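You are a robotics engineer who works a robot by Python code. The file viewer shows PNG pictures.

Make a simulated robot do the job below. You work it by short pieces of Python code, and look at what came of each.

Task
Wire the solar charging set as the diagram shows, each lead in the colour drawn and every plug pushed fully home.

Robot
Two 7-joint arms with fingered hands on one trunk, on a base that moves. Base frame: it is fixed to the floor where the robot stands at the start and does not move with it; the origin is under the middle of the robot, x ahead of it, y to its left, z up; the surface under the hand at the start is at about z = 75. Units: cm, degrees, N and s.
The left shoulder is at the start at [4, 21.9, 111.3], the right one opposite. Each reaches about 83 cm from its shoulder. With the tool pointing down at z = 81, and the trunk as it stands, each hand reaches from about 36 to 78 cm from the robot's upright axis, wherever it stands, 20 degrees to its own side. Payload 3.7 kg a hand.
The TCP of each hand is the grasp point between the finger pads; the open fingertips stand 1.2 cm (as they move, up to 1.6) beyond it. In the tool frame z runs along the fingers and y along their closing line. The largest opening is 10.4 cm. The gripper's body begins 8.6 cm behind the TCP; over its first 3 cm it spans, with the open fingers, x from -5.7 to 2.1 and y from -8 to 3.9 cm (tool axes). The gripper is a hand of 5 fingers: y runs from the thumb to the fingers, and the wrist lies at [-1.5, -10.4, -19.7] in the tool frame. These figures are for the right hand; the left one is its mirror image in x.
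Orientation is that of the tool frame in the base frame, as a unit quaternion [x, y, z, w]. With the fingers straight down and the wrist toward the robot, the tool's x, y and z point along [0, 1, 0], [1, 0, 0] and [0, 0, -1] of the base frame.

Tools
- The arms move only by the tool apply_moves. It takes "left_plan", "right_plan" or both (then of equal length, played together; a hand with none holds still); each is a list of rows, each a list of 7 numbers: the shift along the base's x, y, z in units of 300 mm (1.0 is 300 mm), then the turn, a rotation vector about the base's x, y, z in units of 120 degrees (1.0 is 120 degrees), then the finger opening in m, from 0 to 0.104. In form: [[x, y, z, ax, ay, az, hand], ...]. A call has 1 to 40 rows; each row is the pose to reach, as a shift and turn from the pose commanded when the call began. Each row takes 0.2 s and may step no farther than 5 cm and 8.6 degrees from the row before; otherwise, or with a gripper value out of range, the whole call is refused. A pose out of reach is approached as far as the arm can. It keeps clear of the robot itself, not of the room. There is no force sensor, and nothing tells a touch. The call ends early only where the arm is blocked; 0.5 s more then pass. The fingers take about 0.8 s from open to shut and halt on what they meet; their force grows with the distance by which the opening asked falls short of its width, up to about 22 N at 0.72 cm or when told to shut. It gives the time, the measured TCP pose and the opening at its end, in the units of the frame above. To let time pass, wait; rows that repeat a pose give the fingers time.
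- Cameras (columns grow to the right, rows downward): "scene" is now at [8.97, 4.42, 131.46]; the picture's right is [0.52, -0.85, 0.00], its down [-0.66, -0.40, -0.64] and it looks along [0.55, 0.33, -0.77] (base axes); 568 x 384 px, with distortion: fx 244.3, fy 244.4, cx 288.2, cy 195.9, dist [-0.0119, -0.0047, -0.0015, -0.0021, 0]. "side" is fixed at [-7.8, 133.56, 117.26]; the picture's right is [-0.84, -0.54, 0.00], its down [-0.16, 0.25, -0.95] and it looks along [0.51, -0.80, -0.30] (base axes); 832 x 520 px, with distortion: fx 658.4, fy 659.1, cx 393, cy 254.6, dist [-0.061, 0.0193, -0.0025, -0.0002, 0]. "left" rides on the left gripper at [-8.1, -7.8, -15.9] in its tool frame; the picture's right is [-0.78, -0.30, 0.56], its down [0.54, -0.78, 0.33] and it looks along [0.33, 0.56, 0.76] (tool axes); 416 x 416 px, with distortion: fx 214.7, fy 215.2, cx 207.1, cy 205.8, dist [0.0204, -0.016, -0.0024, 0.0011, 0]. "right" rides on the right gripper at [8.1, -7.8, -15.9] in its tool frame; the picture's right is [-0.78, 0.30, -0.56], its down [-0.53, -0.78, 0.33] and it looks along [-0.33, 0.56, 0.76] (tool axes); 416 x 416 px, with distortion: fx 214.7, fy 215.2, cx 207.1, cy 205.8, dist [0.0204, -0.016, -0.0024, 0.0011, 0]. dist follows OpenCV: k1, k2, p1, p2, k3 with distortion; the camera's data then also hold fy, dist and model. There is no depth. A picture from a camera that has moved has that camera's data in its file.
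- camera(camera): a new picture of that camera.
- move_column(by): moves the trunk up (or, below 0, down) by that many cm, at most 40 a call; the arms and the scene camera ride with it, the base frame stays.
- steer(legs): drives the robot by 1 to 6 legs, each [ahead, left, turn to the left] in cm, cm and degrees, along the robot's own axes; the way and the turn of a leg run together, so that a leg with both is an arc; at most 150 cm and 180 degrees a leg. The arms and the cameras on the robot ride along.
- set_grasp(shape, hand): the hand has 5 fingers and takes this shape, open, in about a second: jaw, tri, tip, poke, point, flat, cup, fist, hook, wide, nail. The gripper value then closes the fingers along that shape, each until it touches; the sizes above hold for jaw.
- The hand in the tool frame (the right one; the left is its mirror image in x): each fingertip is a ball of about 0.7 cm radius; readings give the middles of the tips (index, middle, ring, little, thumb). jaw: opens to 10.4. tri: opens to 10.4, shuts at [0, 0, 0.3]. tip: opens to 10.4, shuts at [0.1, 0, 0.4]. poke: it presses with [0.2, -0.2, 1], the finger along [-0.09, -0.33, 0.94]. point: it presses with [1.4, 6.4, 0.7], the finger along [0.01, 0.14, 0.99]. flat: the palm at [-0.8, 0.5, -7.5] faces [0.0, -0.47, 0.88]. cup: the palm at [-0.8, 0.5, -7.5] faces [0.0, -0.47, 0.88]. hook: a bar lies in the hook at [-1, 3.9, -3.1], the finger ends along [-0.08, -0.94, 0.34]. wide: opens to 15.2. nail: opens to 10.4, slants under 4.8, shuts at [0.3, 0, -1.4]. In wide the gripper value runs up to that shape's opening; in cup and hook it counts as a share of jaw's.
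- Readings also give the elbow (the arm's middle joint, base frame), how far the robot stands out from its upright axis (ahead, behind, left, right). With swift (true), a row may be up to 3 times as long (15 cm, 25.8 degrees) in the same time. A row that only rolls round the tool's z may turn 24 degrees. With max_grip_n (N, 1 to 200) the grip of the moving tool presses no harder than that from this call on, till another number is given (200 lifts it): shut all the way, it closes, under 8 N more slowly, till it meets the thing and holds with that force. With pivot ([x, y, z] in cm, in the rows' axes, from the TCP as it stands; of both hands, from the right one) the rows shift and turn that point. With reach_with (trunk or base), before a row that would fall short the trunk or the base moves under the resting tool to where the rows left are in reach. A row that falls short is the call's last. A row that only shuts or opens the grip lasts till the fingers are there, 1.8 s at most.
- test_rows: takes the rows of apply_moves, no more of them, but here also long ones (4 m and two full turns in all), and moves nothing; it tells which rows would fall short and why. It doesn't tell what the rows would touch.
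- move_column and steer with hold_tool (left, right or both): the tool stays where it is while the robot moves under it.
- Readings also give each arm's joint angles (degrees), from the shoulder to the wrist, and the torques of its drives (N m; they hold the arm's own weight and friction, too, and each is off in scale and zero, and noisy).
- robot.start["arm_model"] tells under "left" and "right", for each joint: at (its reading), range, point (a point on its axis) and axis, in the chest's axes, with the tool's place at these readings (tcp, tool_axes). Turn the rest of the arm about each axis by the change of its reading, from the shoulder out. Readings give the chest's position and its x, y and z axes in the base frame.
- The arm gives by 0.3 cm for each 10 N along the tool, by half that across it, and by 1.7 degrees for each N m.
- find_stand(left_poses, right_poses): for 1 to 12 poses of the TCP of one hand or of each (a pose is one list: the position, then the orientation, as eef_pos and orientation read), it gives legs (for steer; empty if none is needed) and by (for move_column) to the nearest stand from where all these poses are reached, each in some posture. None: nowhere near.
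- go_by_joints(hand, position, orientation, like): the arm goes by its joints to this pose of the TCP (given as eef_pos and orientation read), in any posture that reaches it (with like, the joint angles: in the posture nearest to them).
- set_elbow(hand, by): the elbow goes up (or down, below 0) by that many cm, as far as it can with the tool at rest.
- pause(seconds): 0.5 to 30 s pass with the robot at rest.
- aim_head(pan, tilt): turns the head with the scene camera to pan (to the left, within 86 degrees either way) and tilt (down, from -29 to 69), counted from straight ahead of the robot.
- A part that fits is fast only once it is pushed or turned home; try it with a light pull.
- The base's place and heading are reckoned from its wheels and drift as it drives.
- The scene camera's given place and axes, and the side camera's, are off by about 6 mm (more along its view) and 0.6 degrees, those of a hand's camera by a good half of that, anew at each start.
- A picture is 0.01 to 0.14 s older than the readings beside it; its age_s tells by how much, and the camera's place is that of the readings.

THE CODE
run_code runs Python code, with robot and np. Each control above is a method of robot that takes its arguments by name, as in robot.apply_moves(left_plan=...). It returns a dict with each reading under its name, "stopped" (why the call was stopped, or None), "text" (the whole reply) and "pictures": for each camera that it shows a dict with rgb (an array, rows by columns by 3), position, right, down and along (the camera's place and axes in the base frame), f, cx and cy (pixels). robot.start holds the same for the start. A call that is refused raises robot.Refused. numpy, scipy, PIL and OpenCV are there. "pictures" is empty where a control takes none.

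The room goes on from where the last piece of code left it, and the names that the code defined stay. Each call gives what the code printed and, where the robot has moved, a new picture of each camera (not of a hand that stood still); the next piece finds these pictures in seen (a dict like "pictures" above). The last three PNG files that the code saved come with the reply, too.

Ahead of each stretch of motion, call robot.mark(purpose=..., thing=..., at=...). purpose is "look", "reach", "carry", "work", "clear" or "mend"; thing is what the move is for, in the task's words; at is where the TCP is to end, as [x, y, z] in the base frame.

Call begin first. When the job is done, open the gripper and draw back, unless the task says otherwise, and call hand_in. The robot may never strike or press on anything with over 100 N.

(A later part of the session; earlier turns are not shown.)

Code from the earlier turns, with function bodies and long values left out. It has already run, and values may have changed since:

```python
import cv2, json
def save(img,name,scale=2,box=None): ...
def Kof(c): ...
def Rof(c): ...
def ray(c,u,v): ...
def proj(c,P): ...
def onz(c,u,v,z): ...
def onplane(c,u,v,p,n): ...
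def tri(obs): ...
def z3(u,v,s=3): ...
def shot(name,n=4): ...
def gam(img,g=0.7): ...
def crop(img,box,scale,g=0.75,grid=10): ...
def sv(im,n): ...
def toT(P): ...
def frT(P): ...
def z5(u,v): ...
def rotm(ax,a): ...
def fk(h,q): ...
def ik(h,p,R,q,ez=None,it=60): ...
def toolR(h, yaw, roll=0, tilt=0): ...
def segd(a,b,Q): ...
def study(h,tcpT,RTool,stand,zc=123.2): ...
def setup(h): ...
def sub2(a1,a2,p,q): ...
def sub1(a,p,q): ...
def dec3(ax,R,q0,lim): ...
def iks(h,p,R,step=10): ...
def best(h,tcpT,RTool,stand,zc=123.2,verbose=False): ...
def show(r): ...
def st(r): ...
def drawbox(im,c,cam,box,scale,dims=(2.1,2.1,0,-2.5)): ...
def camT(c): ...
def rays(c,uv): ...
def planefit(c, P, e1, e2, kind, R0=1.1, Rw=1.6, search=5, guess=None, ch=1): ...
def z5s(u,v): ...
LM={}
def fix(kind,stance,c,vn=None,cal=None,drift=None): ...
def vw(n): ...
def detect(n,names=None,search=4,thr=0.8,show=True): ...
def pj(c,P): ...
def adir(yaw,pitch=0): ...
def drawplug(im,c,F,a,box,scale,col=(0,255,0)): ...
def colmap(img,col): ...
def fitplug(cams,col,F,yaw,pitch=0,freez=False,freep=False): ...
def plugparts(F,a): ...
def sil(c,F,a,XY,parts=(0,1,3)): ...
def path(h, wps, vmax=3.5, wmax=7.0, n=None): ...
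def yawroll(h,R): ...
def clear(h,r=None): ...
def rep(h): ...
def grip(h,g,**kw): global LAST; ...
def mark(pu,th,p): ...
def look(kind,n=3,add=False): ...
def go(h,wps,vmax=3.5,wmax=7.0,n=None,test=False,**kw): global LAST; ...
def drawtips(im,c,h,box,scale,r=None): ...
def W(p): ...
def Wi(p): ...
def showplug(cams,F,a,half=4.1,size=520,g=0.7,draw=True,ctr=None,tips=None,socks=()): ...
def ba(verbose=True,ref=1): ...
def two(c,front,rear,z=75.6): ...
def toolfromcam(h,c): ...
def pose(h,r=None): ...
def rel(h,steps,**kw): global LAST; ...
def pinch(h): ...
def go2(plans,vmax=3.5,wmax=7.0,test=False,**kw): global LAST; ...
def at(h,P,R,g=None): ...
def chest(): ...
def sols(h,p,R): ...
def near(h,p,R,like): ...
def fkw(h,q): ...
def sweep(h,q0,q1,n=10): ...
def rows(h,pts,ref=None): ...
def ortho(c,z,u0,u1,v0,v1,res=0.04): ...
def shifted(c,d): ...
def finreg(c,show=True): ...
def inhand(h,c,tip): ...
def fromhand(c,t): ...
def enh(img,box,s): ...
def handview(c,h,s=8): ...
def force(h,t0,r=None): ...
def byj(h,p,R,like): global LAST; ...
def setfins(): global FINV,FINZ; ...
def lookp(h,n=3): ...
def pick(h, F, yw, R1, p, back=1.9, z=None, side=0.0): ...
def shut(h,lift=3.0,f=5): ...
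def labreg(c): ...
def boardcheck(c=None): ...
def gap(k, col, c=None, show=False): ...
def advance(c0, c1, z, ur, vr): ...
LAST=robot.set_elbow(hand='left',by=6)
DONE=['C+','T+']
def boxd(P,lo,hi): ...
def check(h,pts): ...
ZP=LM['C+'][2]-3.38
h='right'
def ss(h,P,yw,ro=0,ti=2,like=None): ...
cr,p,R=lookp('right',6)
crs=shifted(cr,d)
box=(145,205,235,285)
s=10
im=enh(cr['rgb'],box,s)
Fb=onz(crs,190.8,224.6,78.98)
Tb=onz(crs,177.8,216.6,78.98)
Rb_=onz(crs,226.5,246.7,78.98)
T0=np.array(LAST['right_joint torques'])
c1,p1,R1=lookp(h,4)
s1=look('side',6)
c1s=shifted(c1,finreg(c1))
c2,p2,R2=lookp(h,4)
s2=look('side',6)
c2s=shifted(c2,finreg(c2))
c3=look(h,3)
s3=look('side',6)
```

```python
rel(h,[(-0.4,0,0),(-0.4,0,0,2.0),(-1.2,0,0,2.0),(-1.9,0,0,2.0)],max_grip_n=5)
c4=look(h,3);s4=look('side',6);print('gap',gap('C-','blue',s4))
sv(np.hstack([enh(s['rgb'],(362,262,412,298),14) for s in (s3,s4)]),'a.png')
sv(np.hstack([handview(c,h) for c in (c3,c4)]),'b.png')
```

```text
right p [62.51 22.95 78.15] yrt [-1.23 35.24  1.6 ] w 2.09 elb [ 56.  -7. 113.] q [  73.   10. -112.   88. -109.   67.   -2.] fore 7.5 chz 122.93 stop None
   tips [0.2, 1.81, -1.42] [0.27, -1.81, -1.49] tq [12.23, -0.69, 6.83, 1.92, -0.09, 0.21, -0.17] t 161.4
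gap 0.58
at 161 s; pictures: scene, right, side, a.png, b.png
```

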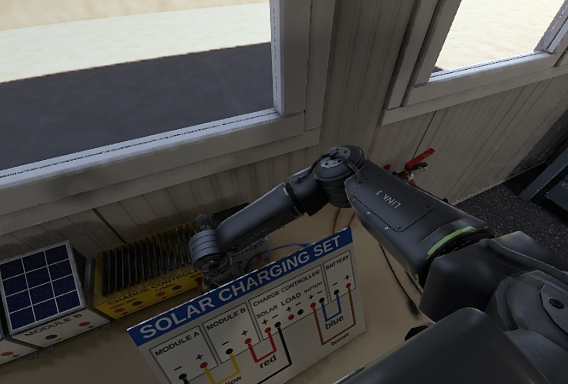

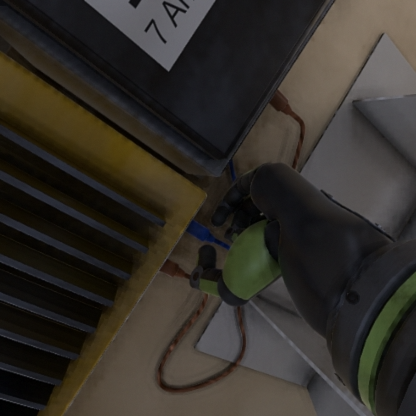

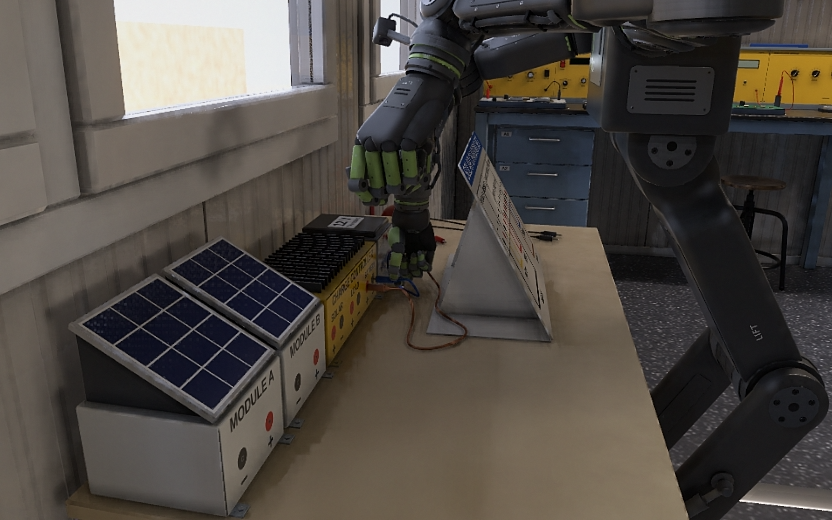

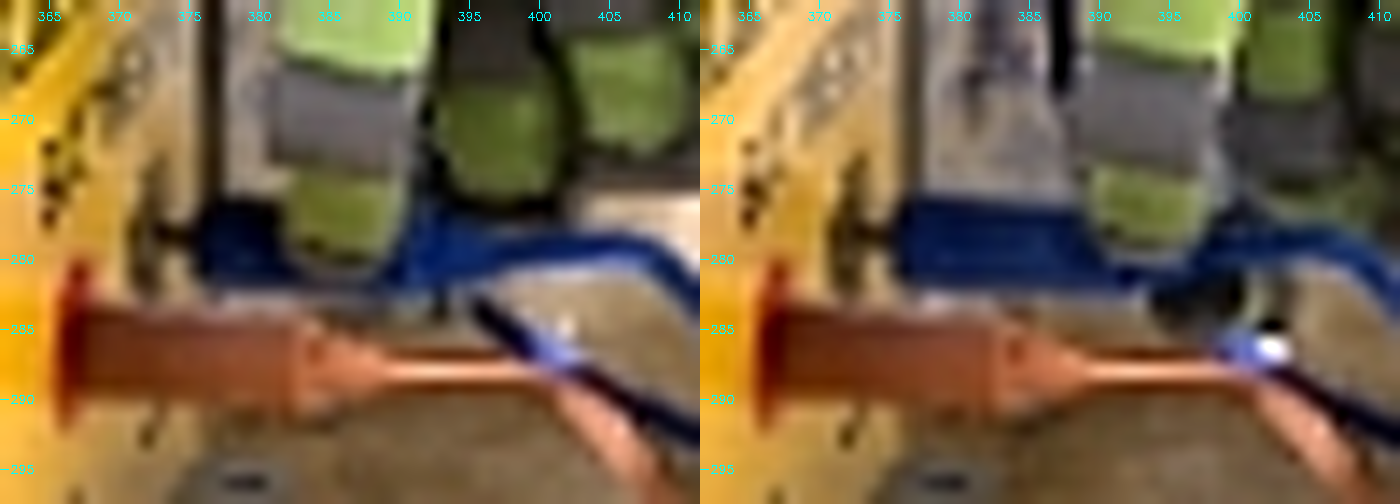

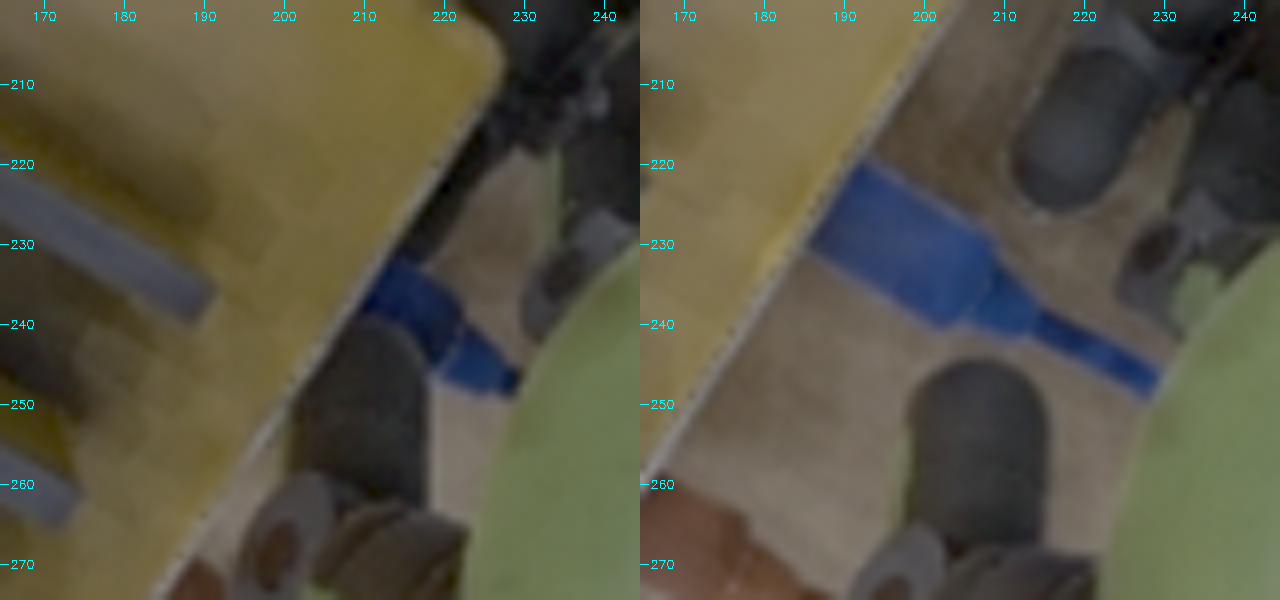

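```python
rel(h,[(0,0,0,0.0)],max_grip_n=22);T1=np.array(LAST['right_joint torques']);c5=look(h,3)
rel(h,[(0.5,0,0),(1.0,0,0),(1.4,0,0),(1.7,0,0)]);print('F',force(h,T0))
c6=look(h,3);s6=look('side',6);print('gap',gap('C-','blue',s6))
sv(np.hstack([enh(s['rgb'],(362,262,412,298),14) for s in (s4,s6)]),'a.png')
sv(np.hstack([handview(c,h) for c in (c5,c6)]),'b.png')
```

```text
right p [62.36 22.91 78.11] yrt [-1.18 35.34  1.48] w 0.54 elb [ 56.  -7. 113.] q [  73.   10. -112.   89. -109.   66.   -2.] fore 7.4 chz 122.93 stop None
   tips [0.43, 0.51, -1.58] [0.27, -1.13, -1.69] tq [13.26, -0.09, 7.65, 0.69, -0.59, 0.13, -0.14] t 162.7
right p [62.96 22.93 78.07] yrt [-0.96 35.4   1.18] w 0.0 elb [ 56.  -6. 113.] q [  73.   10. -112.   86. -108.   66.   -5.] fore 7.9 chz 122.8 stop None
   tips [0.38, 0.58, -1.3] [0.24, -0.92, -1.57] tq [21.07, 2.84, 10.06, -6.08, -3.76, -0.83, 0.25] t 164.0
F [20.89  3.69 -3.27]
gap 0.04
at 164 s; pictures: scene, right, side, a.png, b.png
```

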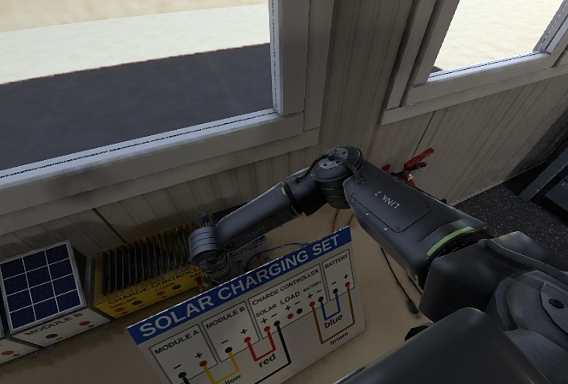

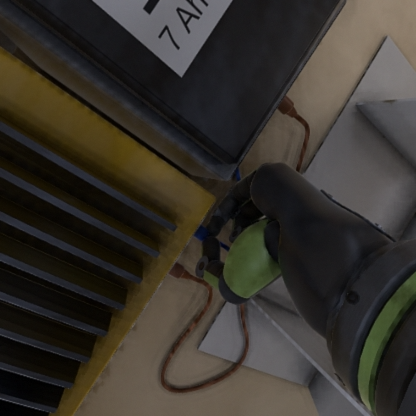

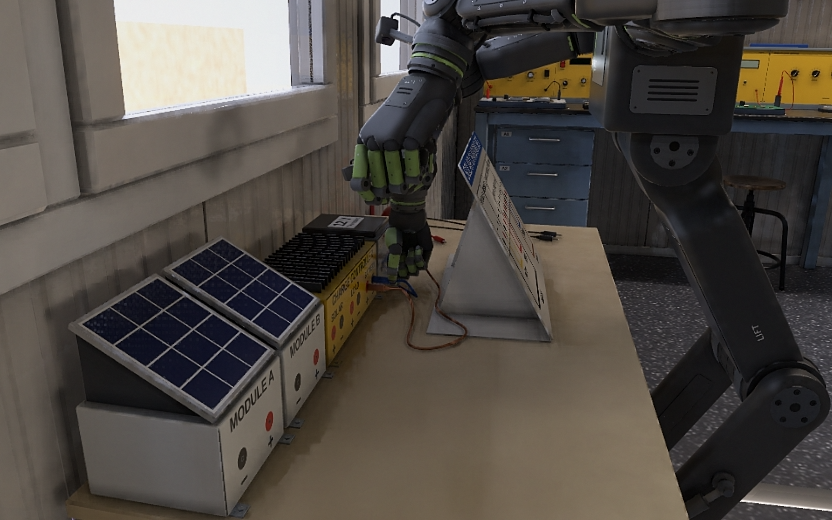

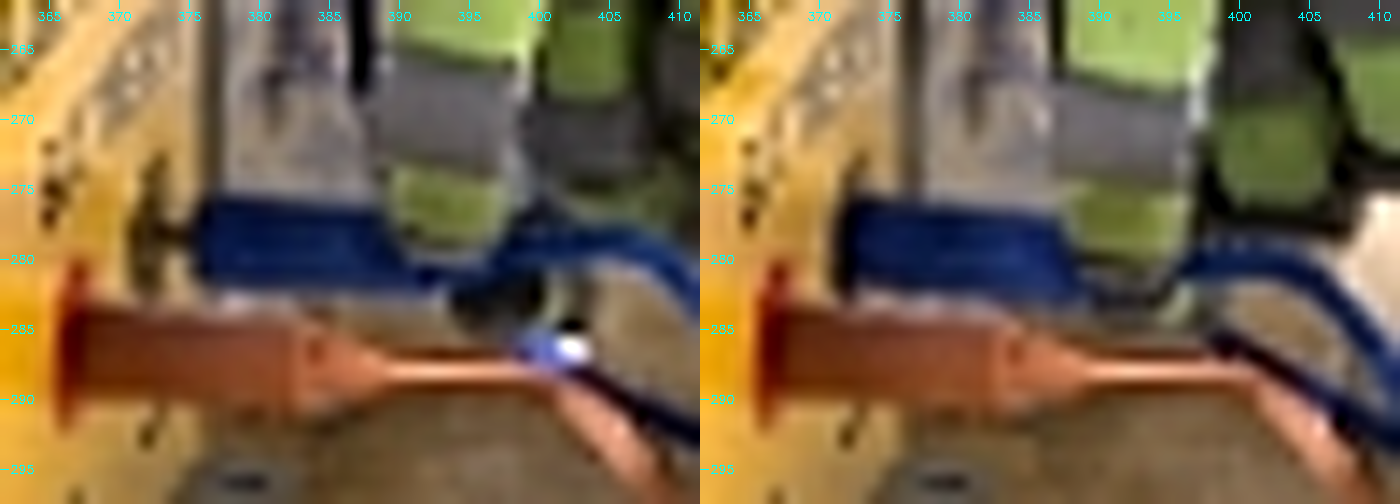

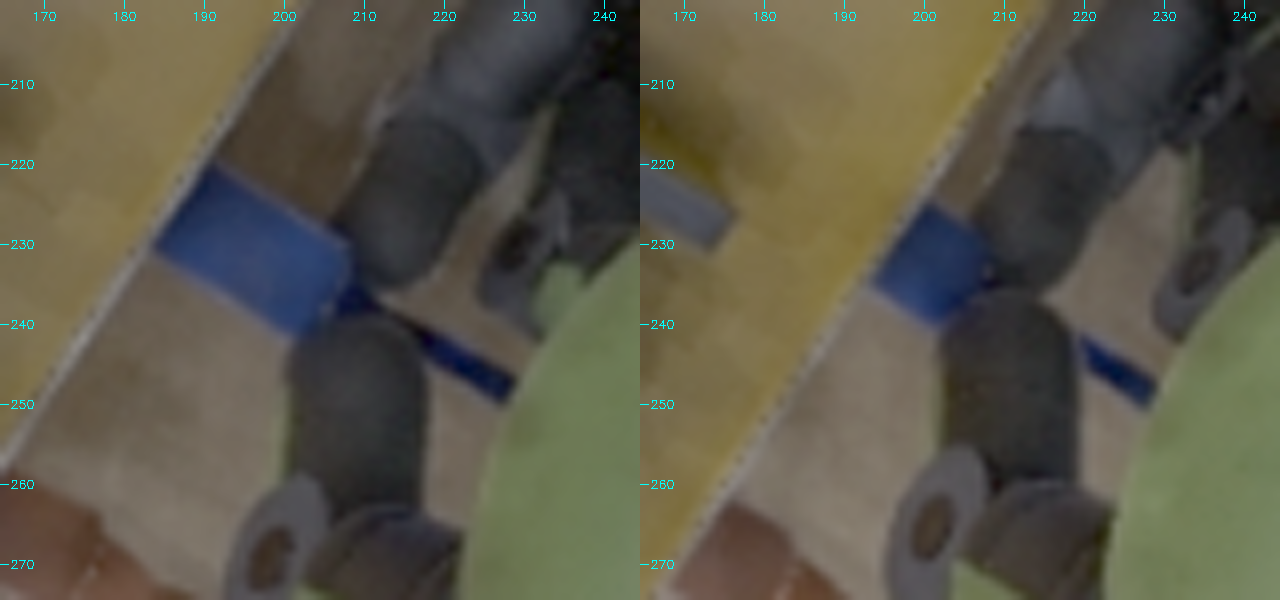

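```python
rel(h,[(0.3,0,0)]);print('F',force(h,T0))
c7=look(h,3);s7=look('side',8);print('gap',gap('C-','blue',s7),'C+',gap('C+','brown',s7))
sv(np.hstack([enh(s['rgb'],(362,262,412,298),14) for s in (s6,s7)]),'a.png')
sv(np.hstack([handview(c,h) for c in (c6,c7)]),'b.png')
```

```text
right p [62.97 22.94 78.06] yrt [-0.92 35.4   1.09] w 0.0 elb [ 56.  -6. 113.] q [  73.   10. -112.   86. -108.   66.   -5.] fore 7.9 chz 122.86 stop None
   tips [0.38, 0.58, -1.3] [0.24, -0.92, -1.57] tq [22.44, 4.16, 10.78, -7.15, -4.69, -1.04, 0.44] t 164.6
F [25.05  4.05 -3.7 ]
gap 0.06 C+ 0.16
at 165 s; pictures: scene, side, a.png, b.png
```

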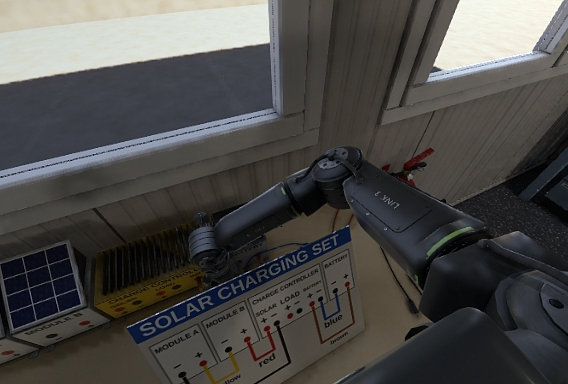

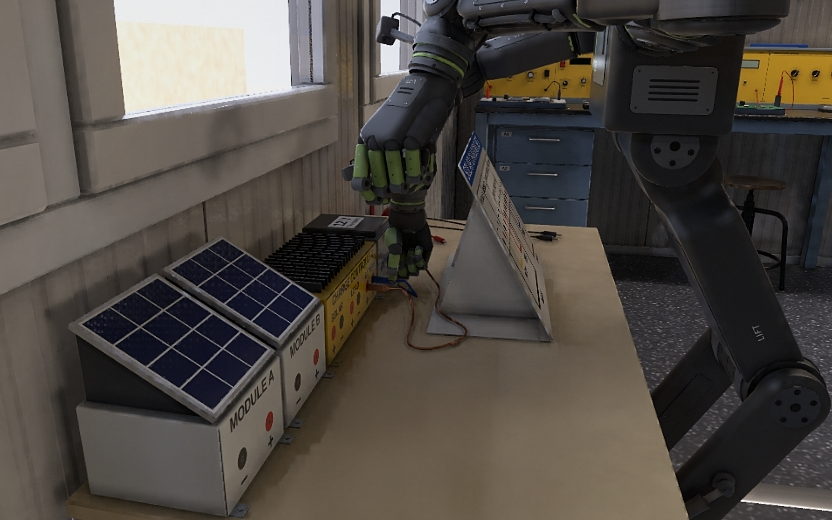

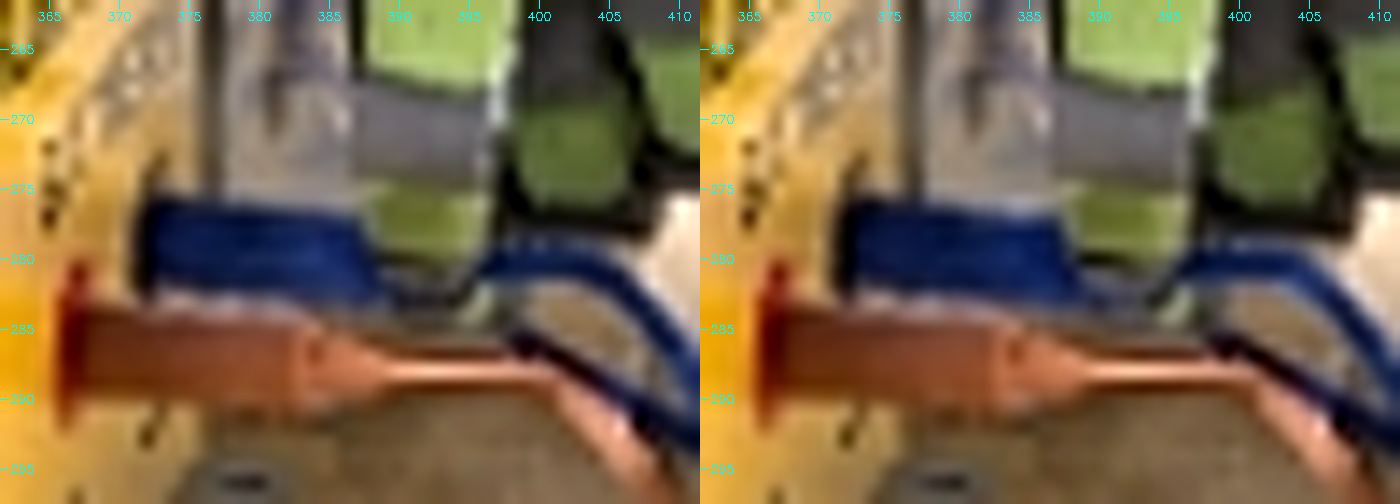

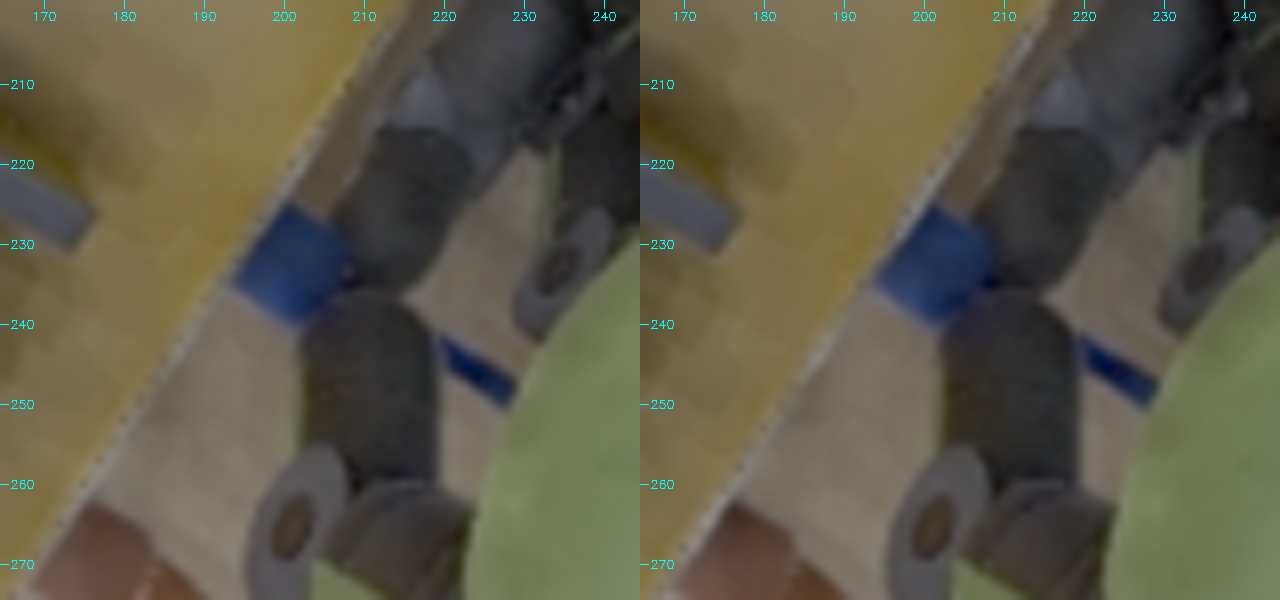

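```python
rel(h,[(-0.8,0,0),(-1.4,0,0),(-1.65,0,0)]);print('F',force(h,T0))
s8=look('side',8);print('gap',gap('C-','blue',s8))
DONE.append('C-')
p,R=pose(h)
mark('clear','blue plug in controller BATTERY-',p-R[:,2]*4)
rel(h,[(0,0,0,2.0)],max_grip_n=5)
s9=look('side',8);print('gap',gap('C-','blue',s9))
wps=[(p-R[:,2]*4+[-.4,0,0],R),((62,19,88),toolR(h,-10,32,2)),((63.5,8,92),toolR(h,-45,20,2)),((64,-1,89),toolR(h,-72,8,2))]
pts=path(h,wps,3,7);check(h,pts)
q=np.array(LAST['right_joint angles'])
for P,yw,ro in [((63.5,8,92),-45,20),((64,-1,89),-72,8),((64,-3,74.2),-80,0)]: q=ss(h,P,yw,ro,2,q)
sv(np.hstack([enh(s['rgb'],(362,262,412,298),14) for s in (s8,s9)]),'a.png')
```

```text
right p [62.81 22.93 78.08] yrt [-1.24 35.36  1.67] w 0.0 elb [ 56.  -6. 113.] q [  73.   10. -112.   88. -109.   67.   -3.] fore 7.6 chz 122.87 stop None
   tips [0.42, 0.44, -1.36] [0.31, -0.92, -1.52] tq [11.63, -1.78, 7.05, 2.84, 0.36, 0.13, -0.23] t 166.1
F [-3.28  1.24  0.37]
gap 0.06
right p [62.81 22.84 78.13] yrt [-1.17 35.29  1.46] w 2.03 elb [ 56.  -6. 113.] q [  73.   10. -112.   88. -109.   67.   -3.] fore 7.6 chz 122.87 stop None
   tips [0.14, 1.83, -1.37] [0.27, -1.76, -1.52] tq [12.97, -1.0, 6.55, 1.59, 0.03, 0.18, -0.28] t 167.4
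gap 0.02
15 {'board': (3.8, 'wrist', 1), 'battery': (2.1, 'kn1', 0), 'ctrl': (2.4, 'thMCP', 0), 'C+': (3.3, 'thtip', 0), 'C-': (2.6, 'thtip', 0)}
[64.  8. 92.] -45 20 q [  96.   25. -114.  102.  -82.   84.   31.] elb [ 56. -14. 125.] fore 17.4 marg 31 wrist [ 64.  12. 114.] cam [ 70.   4. 110.]
[64 -1 89] -72 8 q [  94.   30. -122.   89.  -69.   85.   35.] elb [ 55. -17. 124.] fore 18.2 marg 25 wrist [ 71.   3. 110.] cam [ 72.  -6. 106.]
[64. -3. 74.] -80 0 q [  71.   20. -119.   56.  -70.   85.   23.] elb [ 55. -12. 112.] fore 9.2 marg 28 wrist [74.  1. 94.] cam [73. -9. 90.]
at 167 s; pictures: scene, right, left, side, a.png
```

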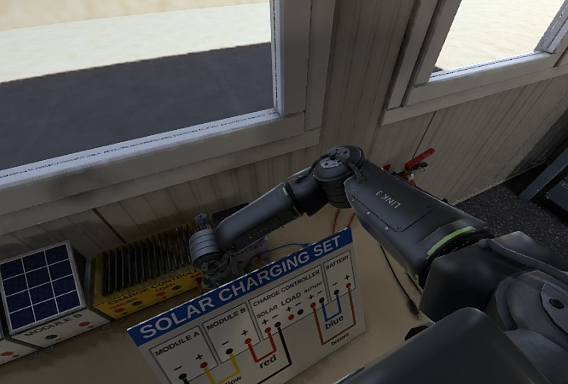

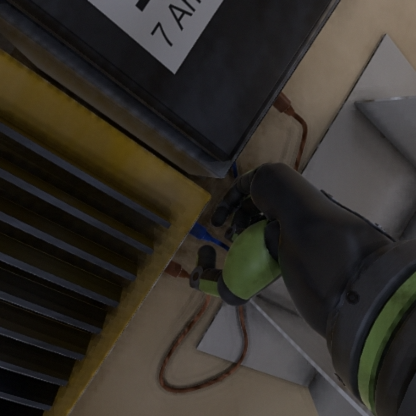

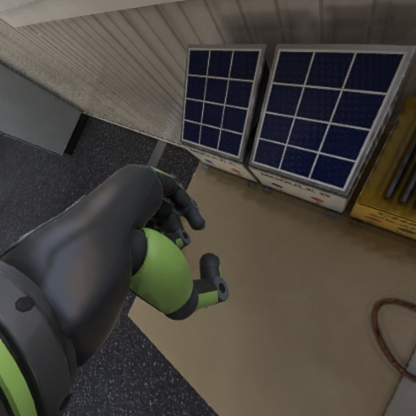

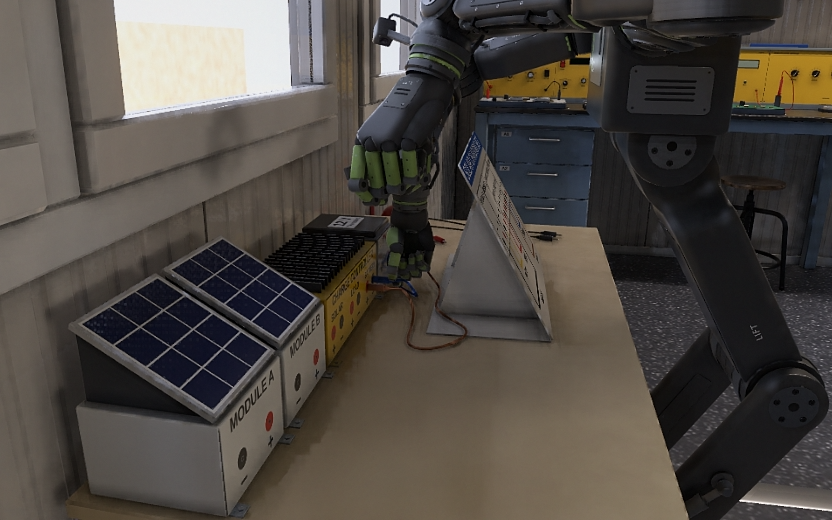

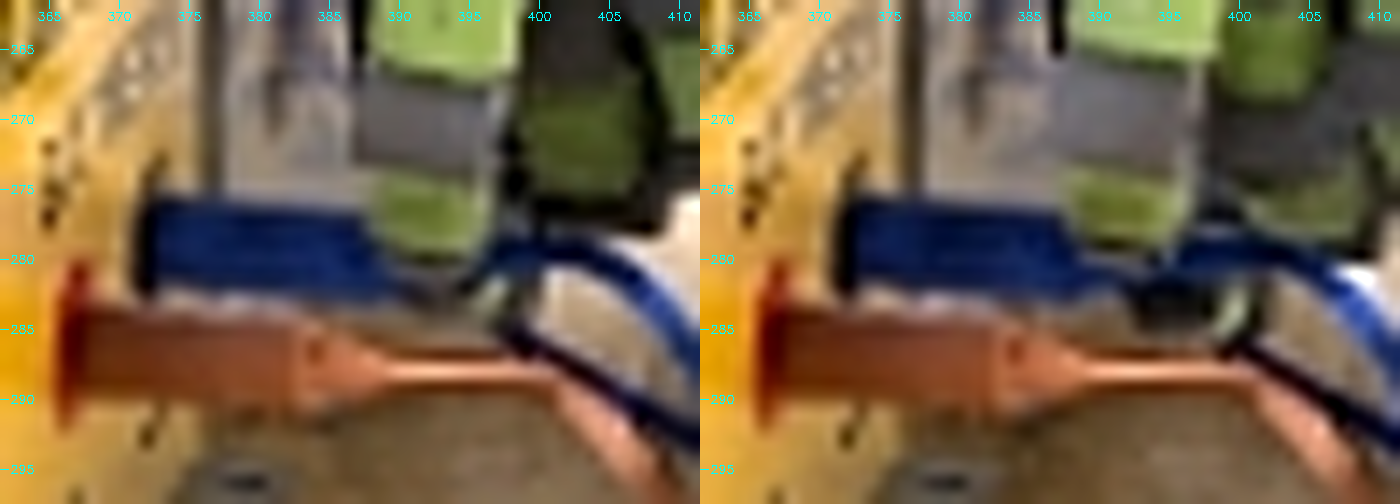

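```python
mark('reach','blue lead free plug',wps[-1][0])
go(h,wps,3,7)
cr,p,R=lookp('right');cs=look('side');cc=look('scene')
sv(cv2.resize(gam(cr['rgb'],.7),None,fx=2,fy=2,interpolation=cv2.INTER_CUBIC),'a.png')
sv(crop(cs['rgb'],(350,220,460,320),8,.7),'b.png')
sv(ortho(cr,ZP,54,74,-20,10),'c.png')
```

```text
right p [64.09 -1.   88.91] yrt [-71.98   7.89   1.9 ] w 2.03 elb [ 54. -19. 120.] q [  84.   34. -107.   89.  -78.   94.   37.] fore 16.4 chz 123.03 stop None
at 171 s; pictures: scene, right, side, a.png, b.png, c.png
```

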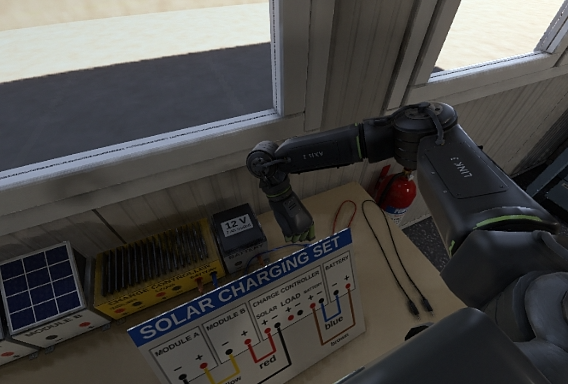

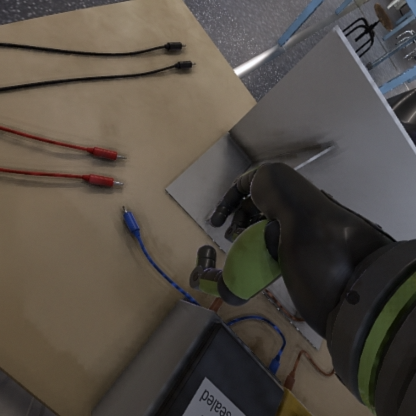

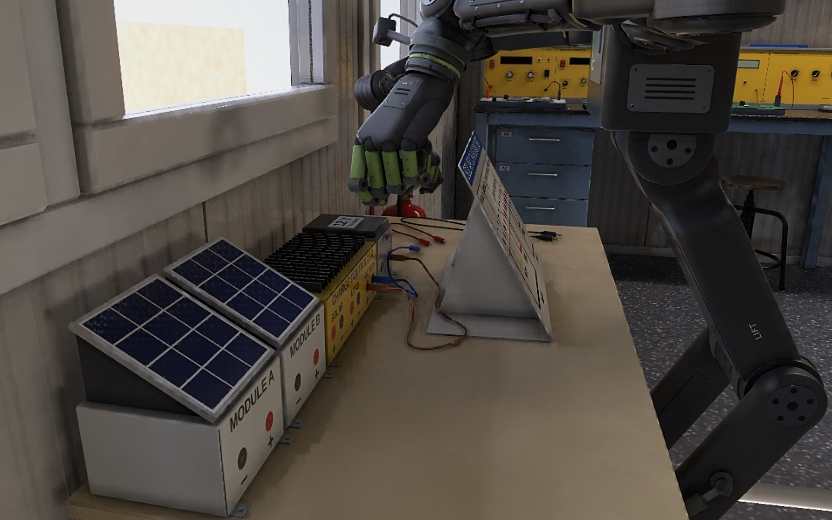

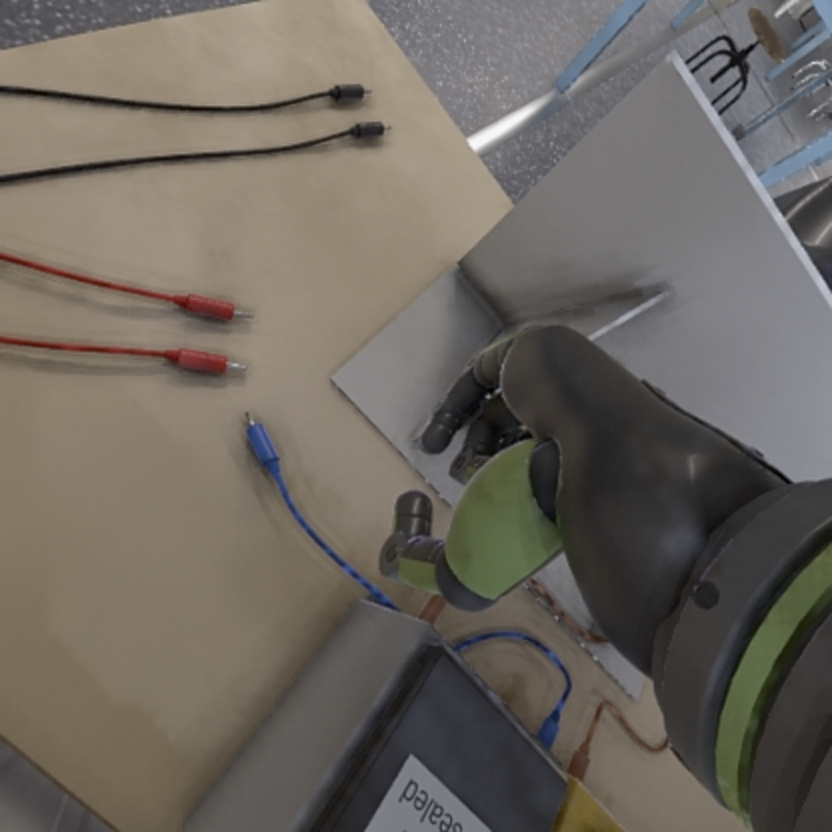

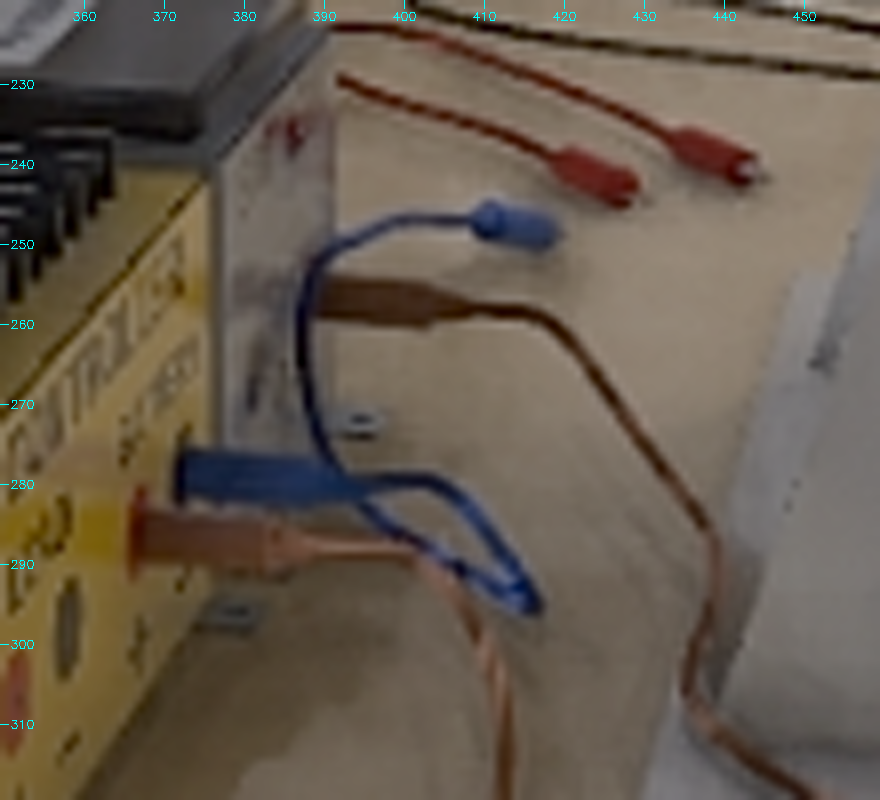

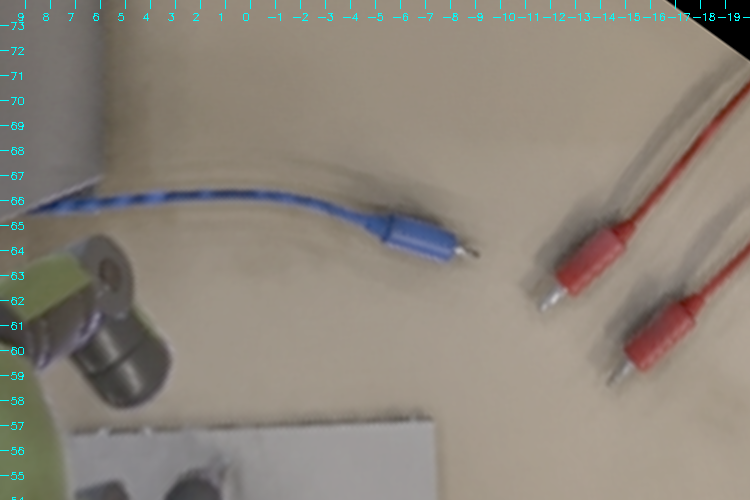

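```python
cr,p,R=lookp('right',5);cs=look('side',8)
F,yw,pt,sc=fitplug([cr,cs],'blue',[64.1,-8.2,75.8],-106,-10,True,True);print(F,yw,pt,sc,ZP)
sv(showplug([cr,cs],F,adir(yw,pt)),'a.png')
sv(showplug([cr,cs],F,adir(yw,pt),draw=False),'b.png')
```

```text
[64.14 -7.98 75.78] -112.27835734688014 -17.357754946330097 0.9336721941692646 75.53066908595014
at 171 s; pictures: a.png, b.png
```

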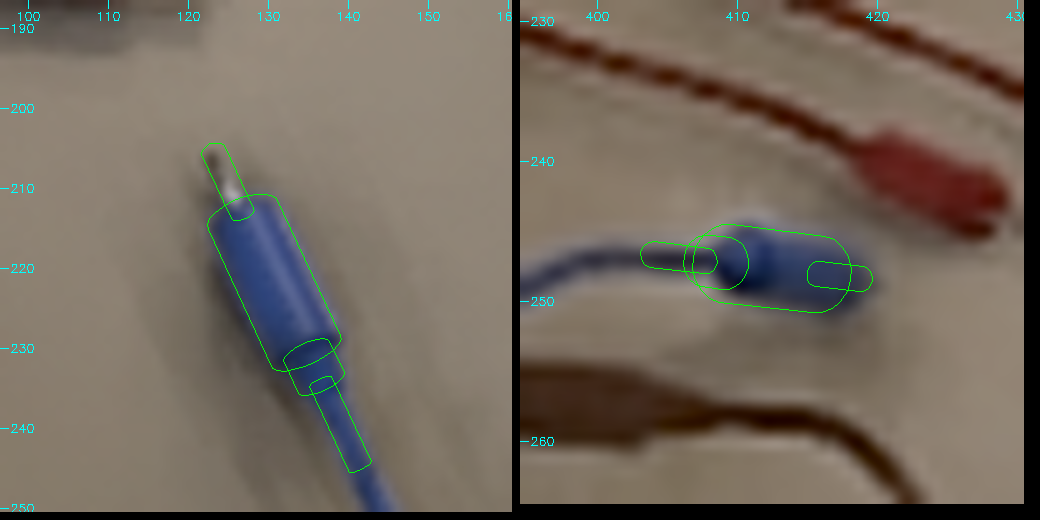

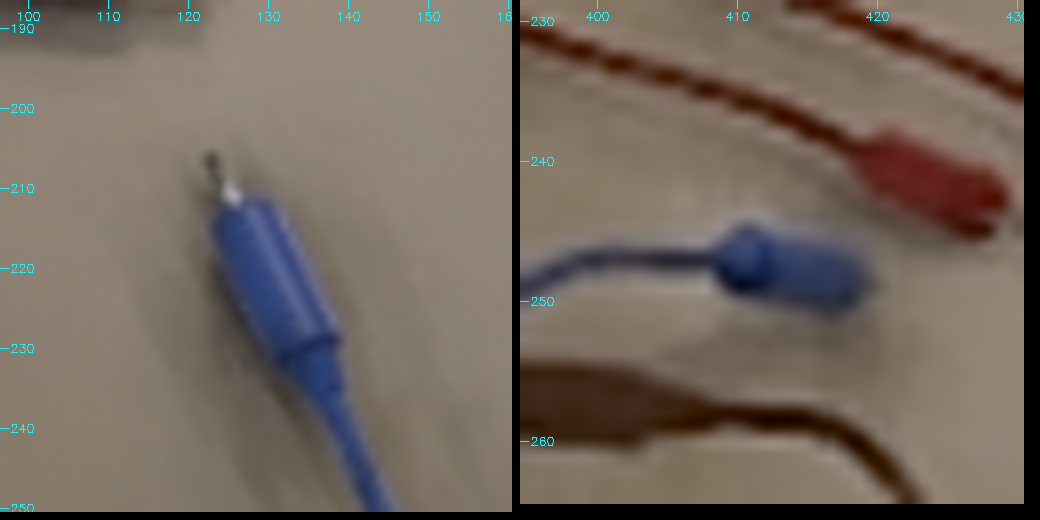

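```python
R1=toolR(h,yw,0,pt+2);a=adir(yw,pt)
tp=Wi(F-a*1.9)-R1@np.array([0.28,0,-1.3]);print(tp)
q=ss(h,tp,yw,0,pt+2,np.array(LAST['right_joint angles']))
wps=[(tp-R1[:,2]*6,R1),(tp-R1[:,2]*2.2,R1)]
check(h,path(h,wps+[(tp,R1)],2.5,7))
mark('reach','blue lead free plug',tp)
go(h,wps,2.5,7)
cr2,p,R=lookp('right',5);cs=look('side',6)
sv(showplug([cr2,cs],F,adir(yw,pt),tips=h),'a.png')
sv(handview(cr2,h),'b.png')
```

```text
[65.07 -5.74 75.16]
[65. -6. 75.] -112.27835734688014 0 q [  66.   37. -107.   55.  -53.   77.   23.] elb [ 51. -20. 112.] fore 12.2 marg 38 wrist [ 73. -13.  95.] cam [ 68. -20.  88.]
11 {'wall': (3.4, 'wrist', 10)}
right p [64.72 -6.37 77.33] yrt [-112.25    0.03  -15.08] w 2.03 elb [ 49. -22. 112.] q [ 65.  41. -98.  61. -60.  80.  28.] fore 13.1 chz 123.08 stop None
at 173 s; pictures: scene, right, side, a.png, b.png
```

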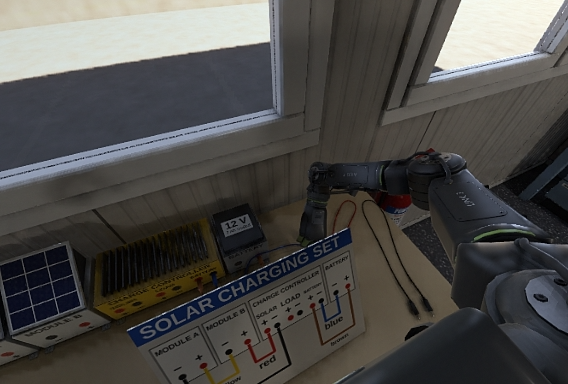

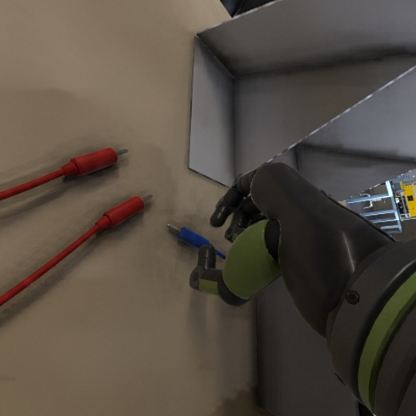

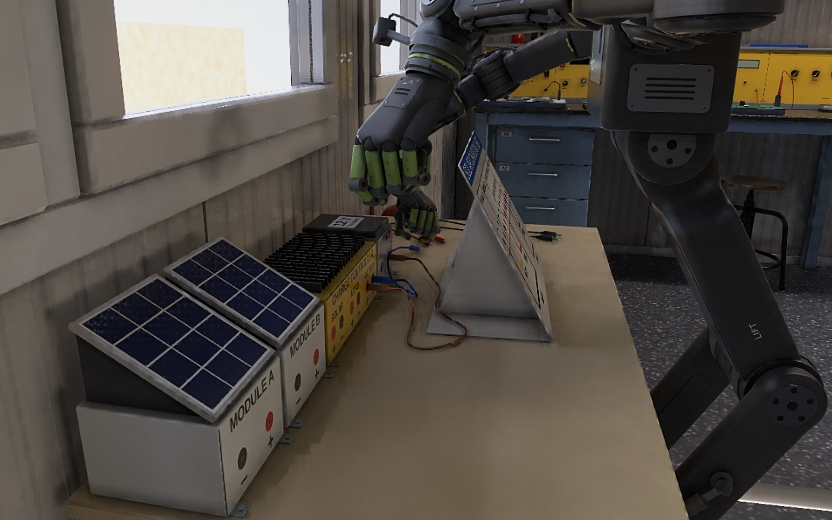

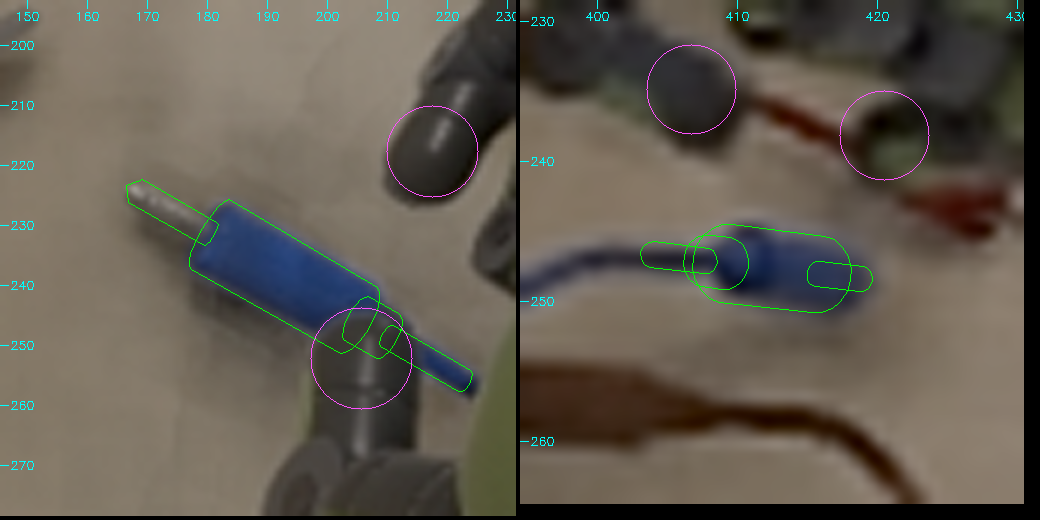

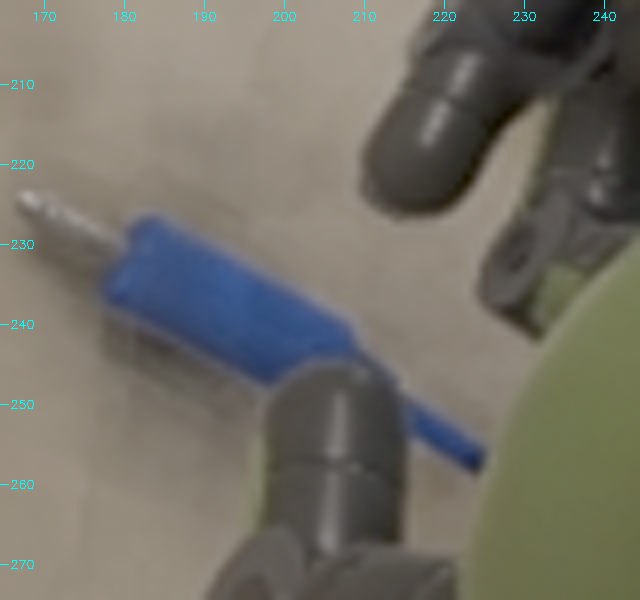

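```python
F2,yw2,pt2,sc=fitplug([cr,cr2,cs],'blue',F,yw,pt,True,True);print(F2,yw2,pt2,sc)
d=tp-p;print(d,pj(shifted(cr2,d),np.array([F,F+a*1.5,F-a*3.0])),pj(shifted(cr2,d),np.array([F2])))
rel(h,[d*.45,d*.8,d])
c1,p,R=lookp(h,4);cs=look('side',6)
sv(showplug([c1,cs],F,adir(yw,pt),tips=h),'a.png')
sv(handview(c1,h),'b.png')
```

```text
[64.13 -7.99 75.77] -111.91667284921867 -17.08567179255545 0.9073640982047096
[ 0.34  0.63 -2.17] [[192.21 223.42]
 [177.15 214.34]
 [220.18 240.26]] [[192.15 223.27]]
right p [65.23 -5.58 75.15] yrt [-112.05    0.14  -15.05] w 2.03 elb [ 50. -20. 111.] q [ 62.  38. -98.  56. -60.  80.  25.] fore 11.8 chz 123.07 stop None
   tips [0.14, 1.83, -1.37] [0.27, -1.76, -1.52] tq [13.01, 2.86, 6.06, 0.4, 0.59, 0.65, -0.21] t 175.0
at 175 s; pictures: scene, right, side, a.png, b.png
```

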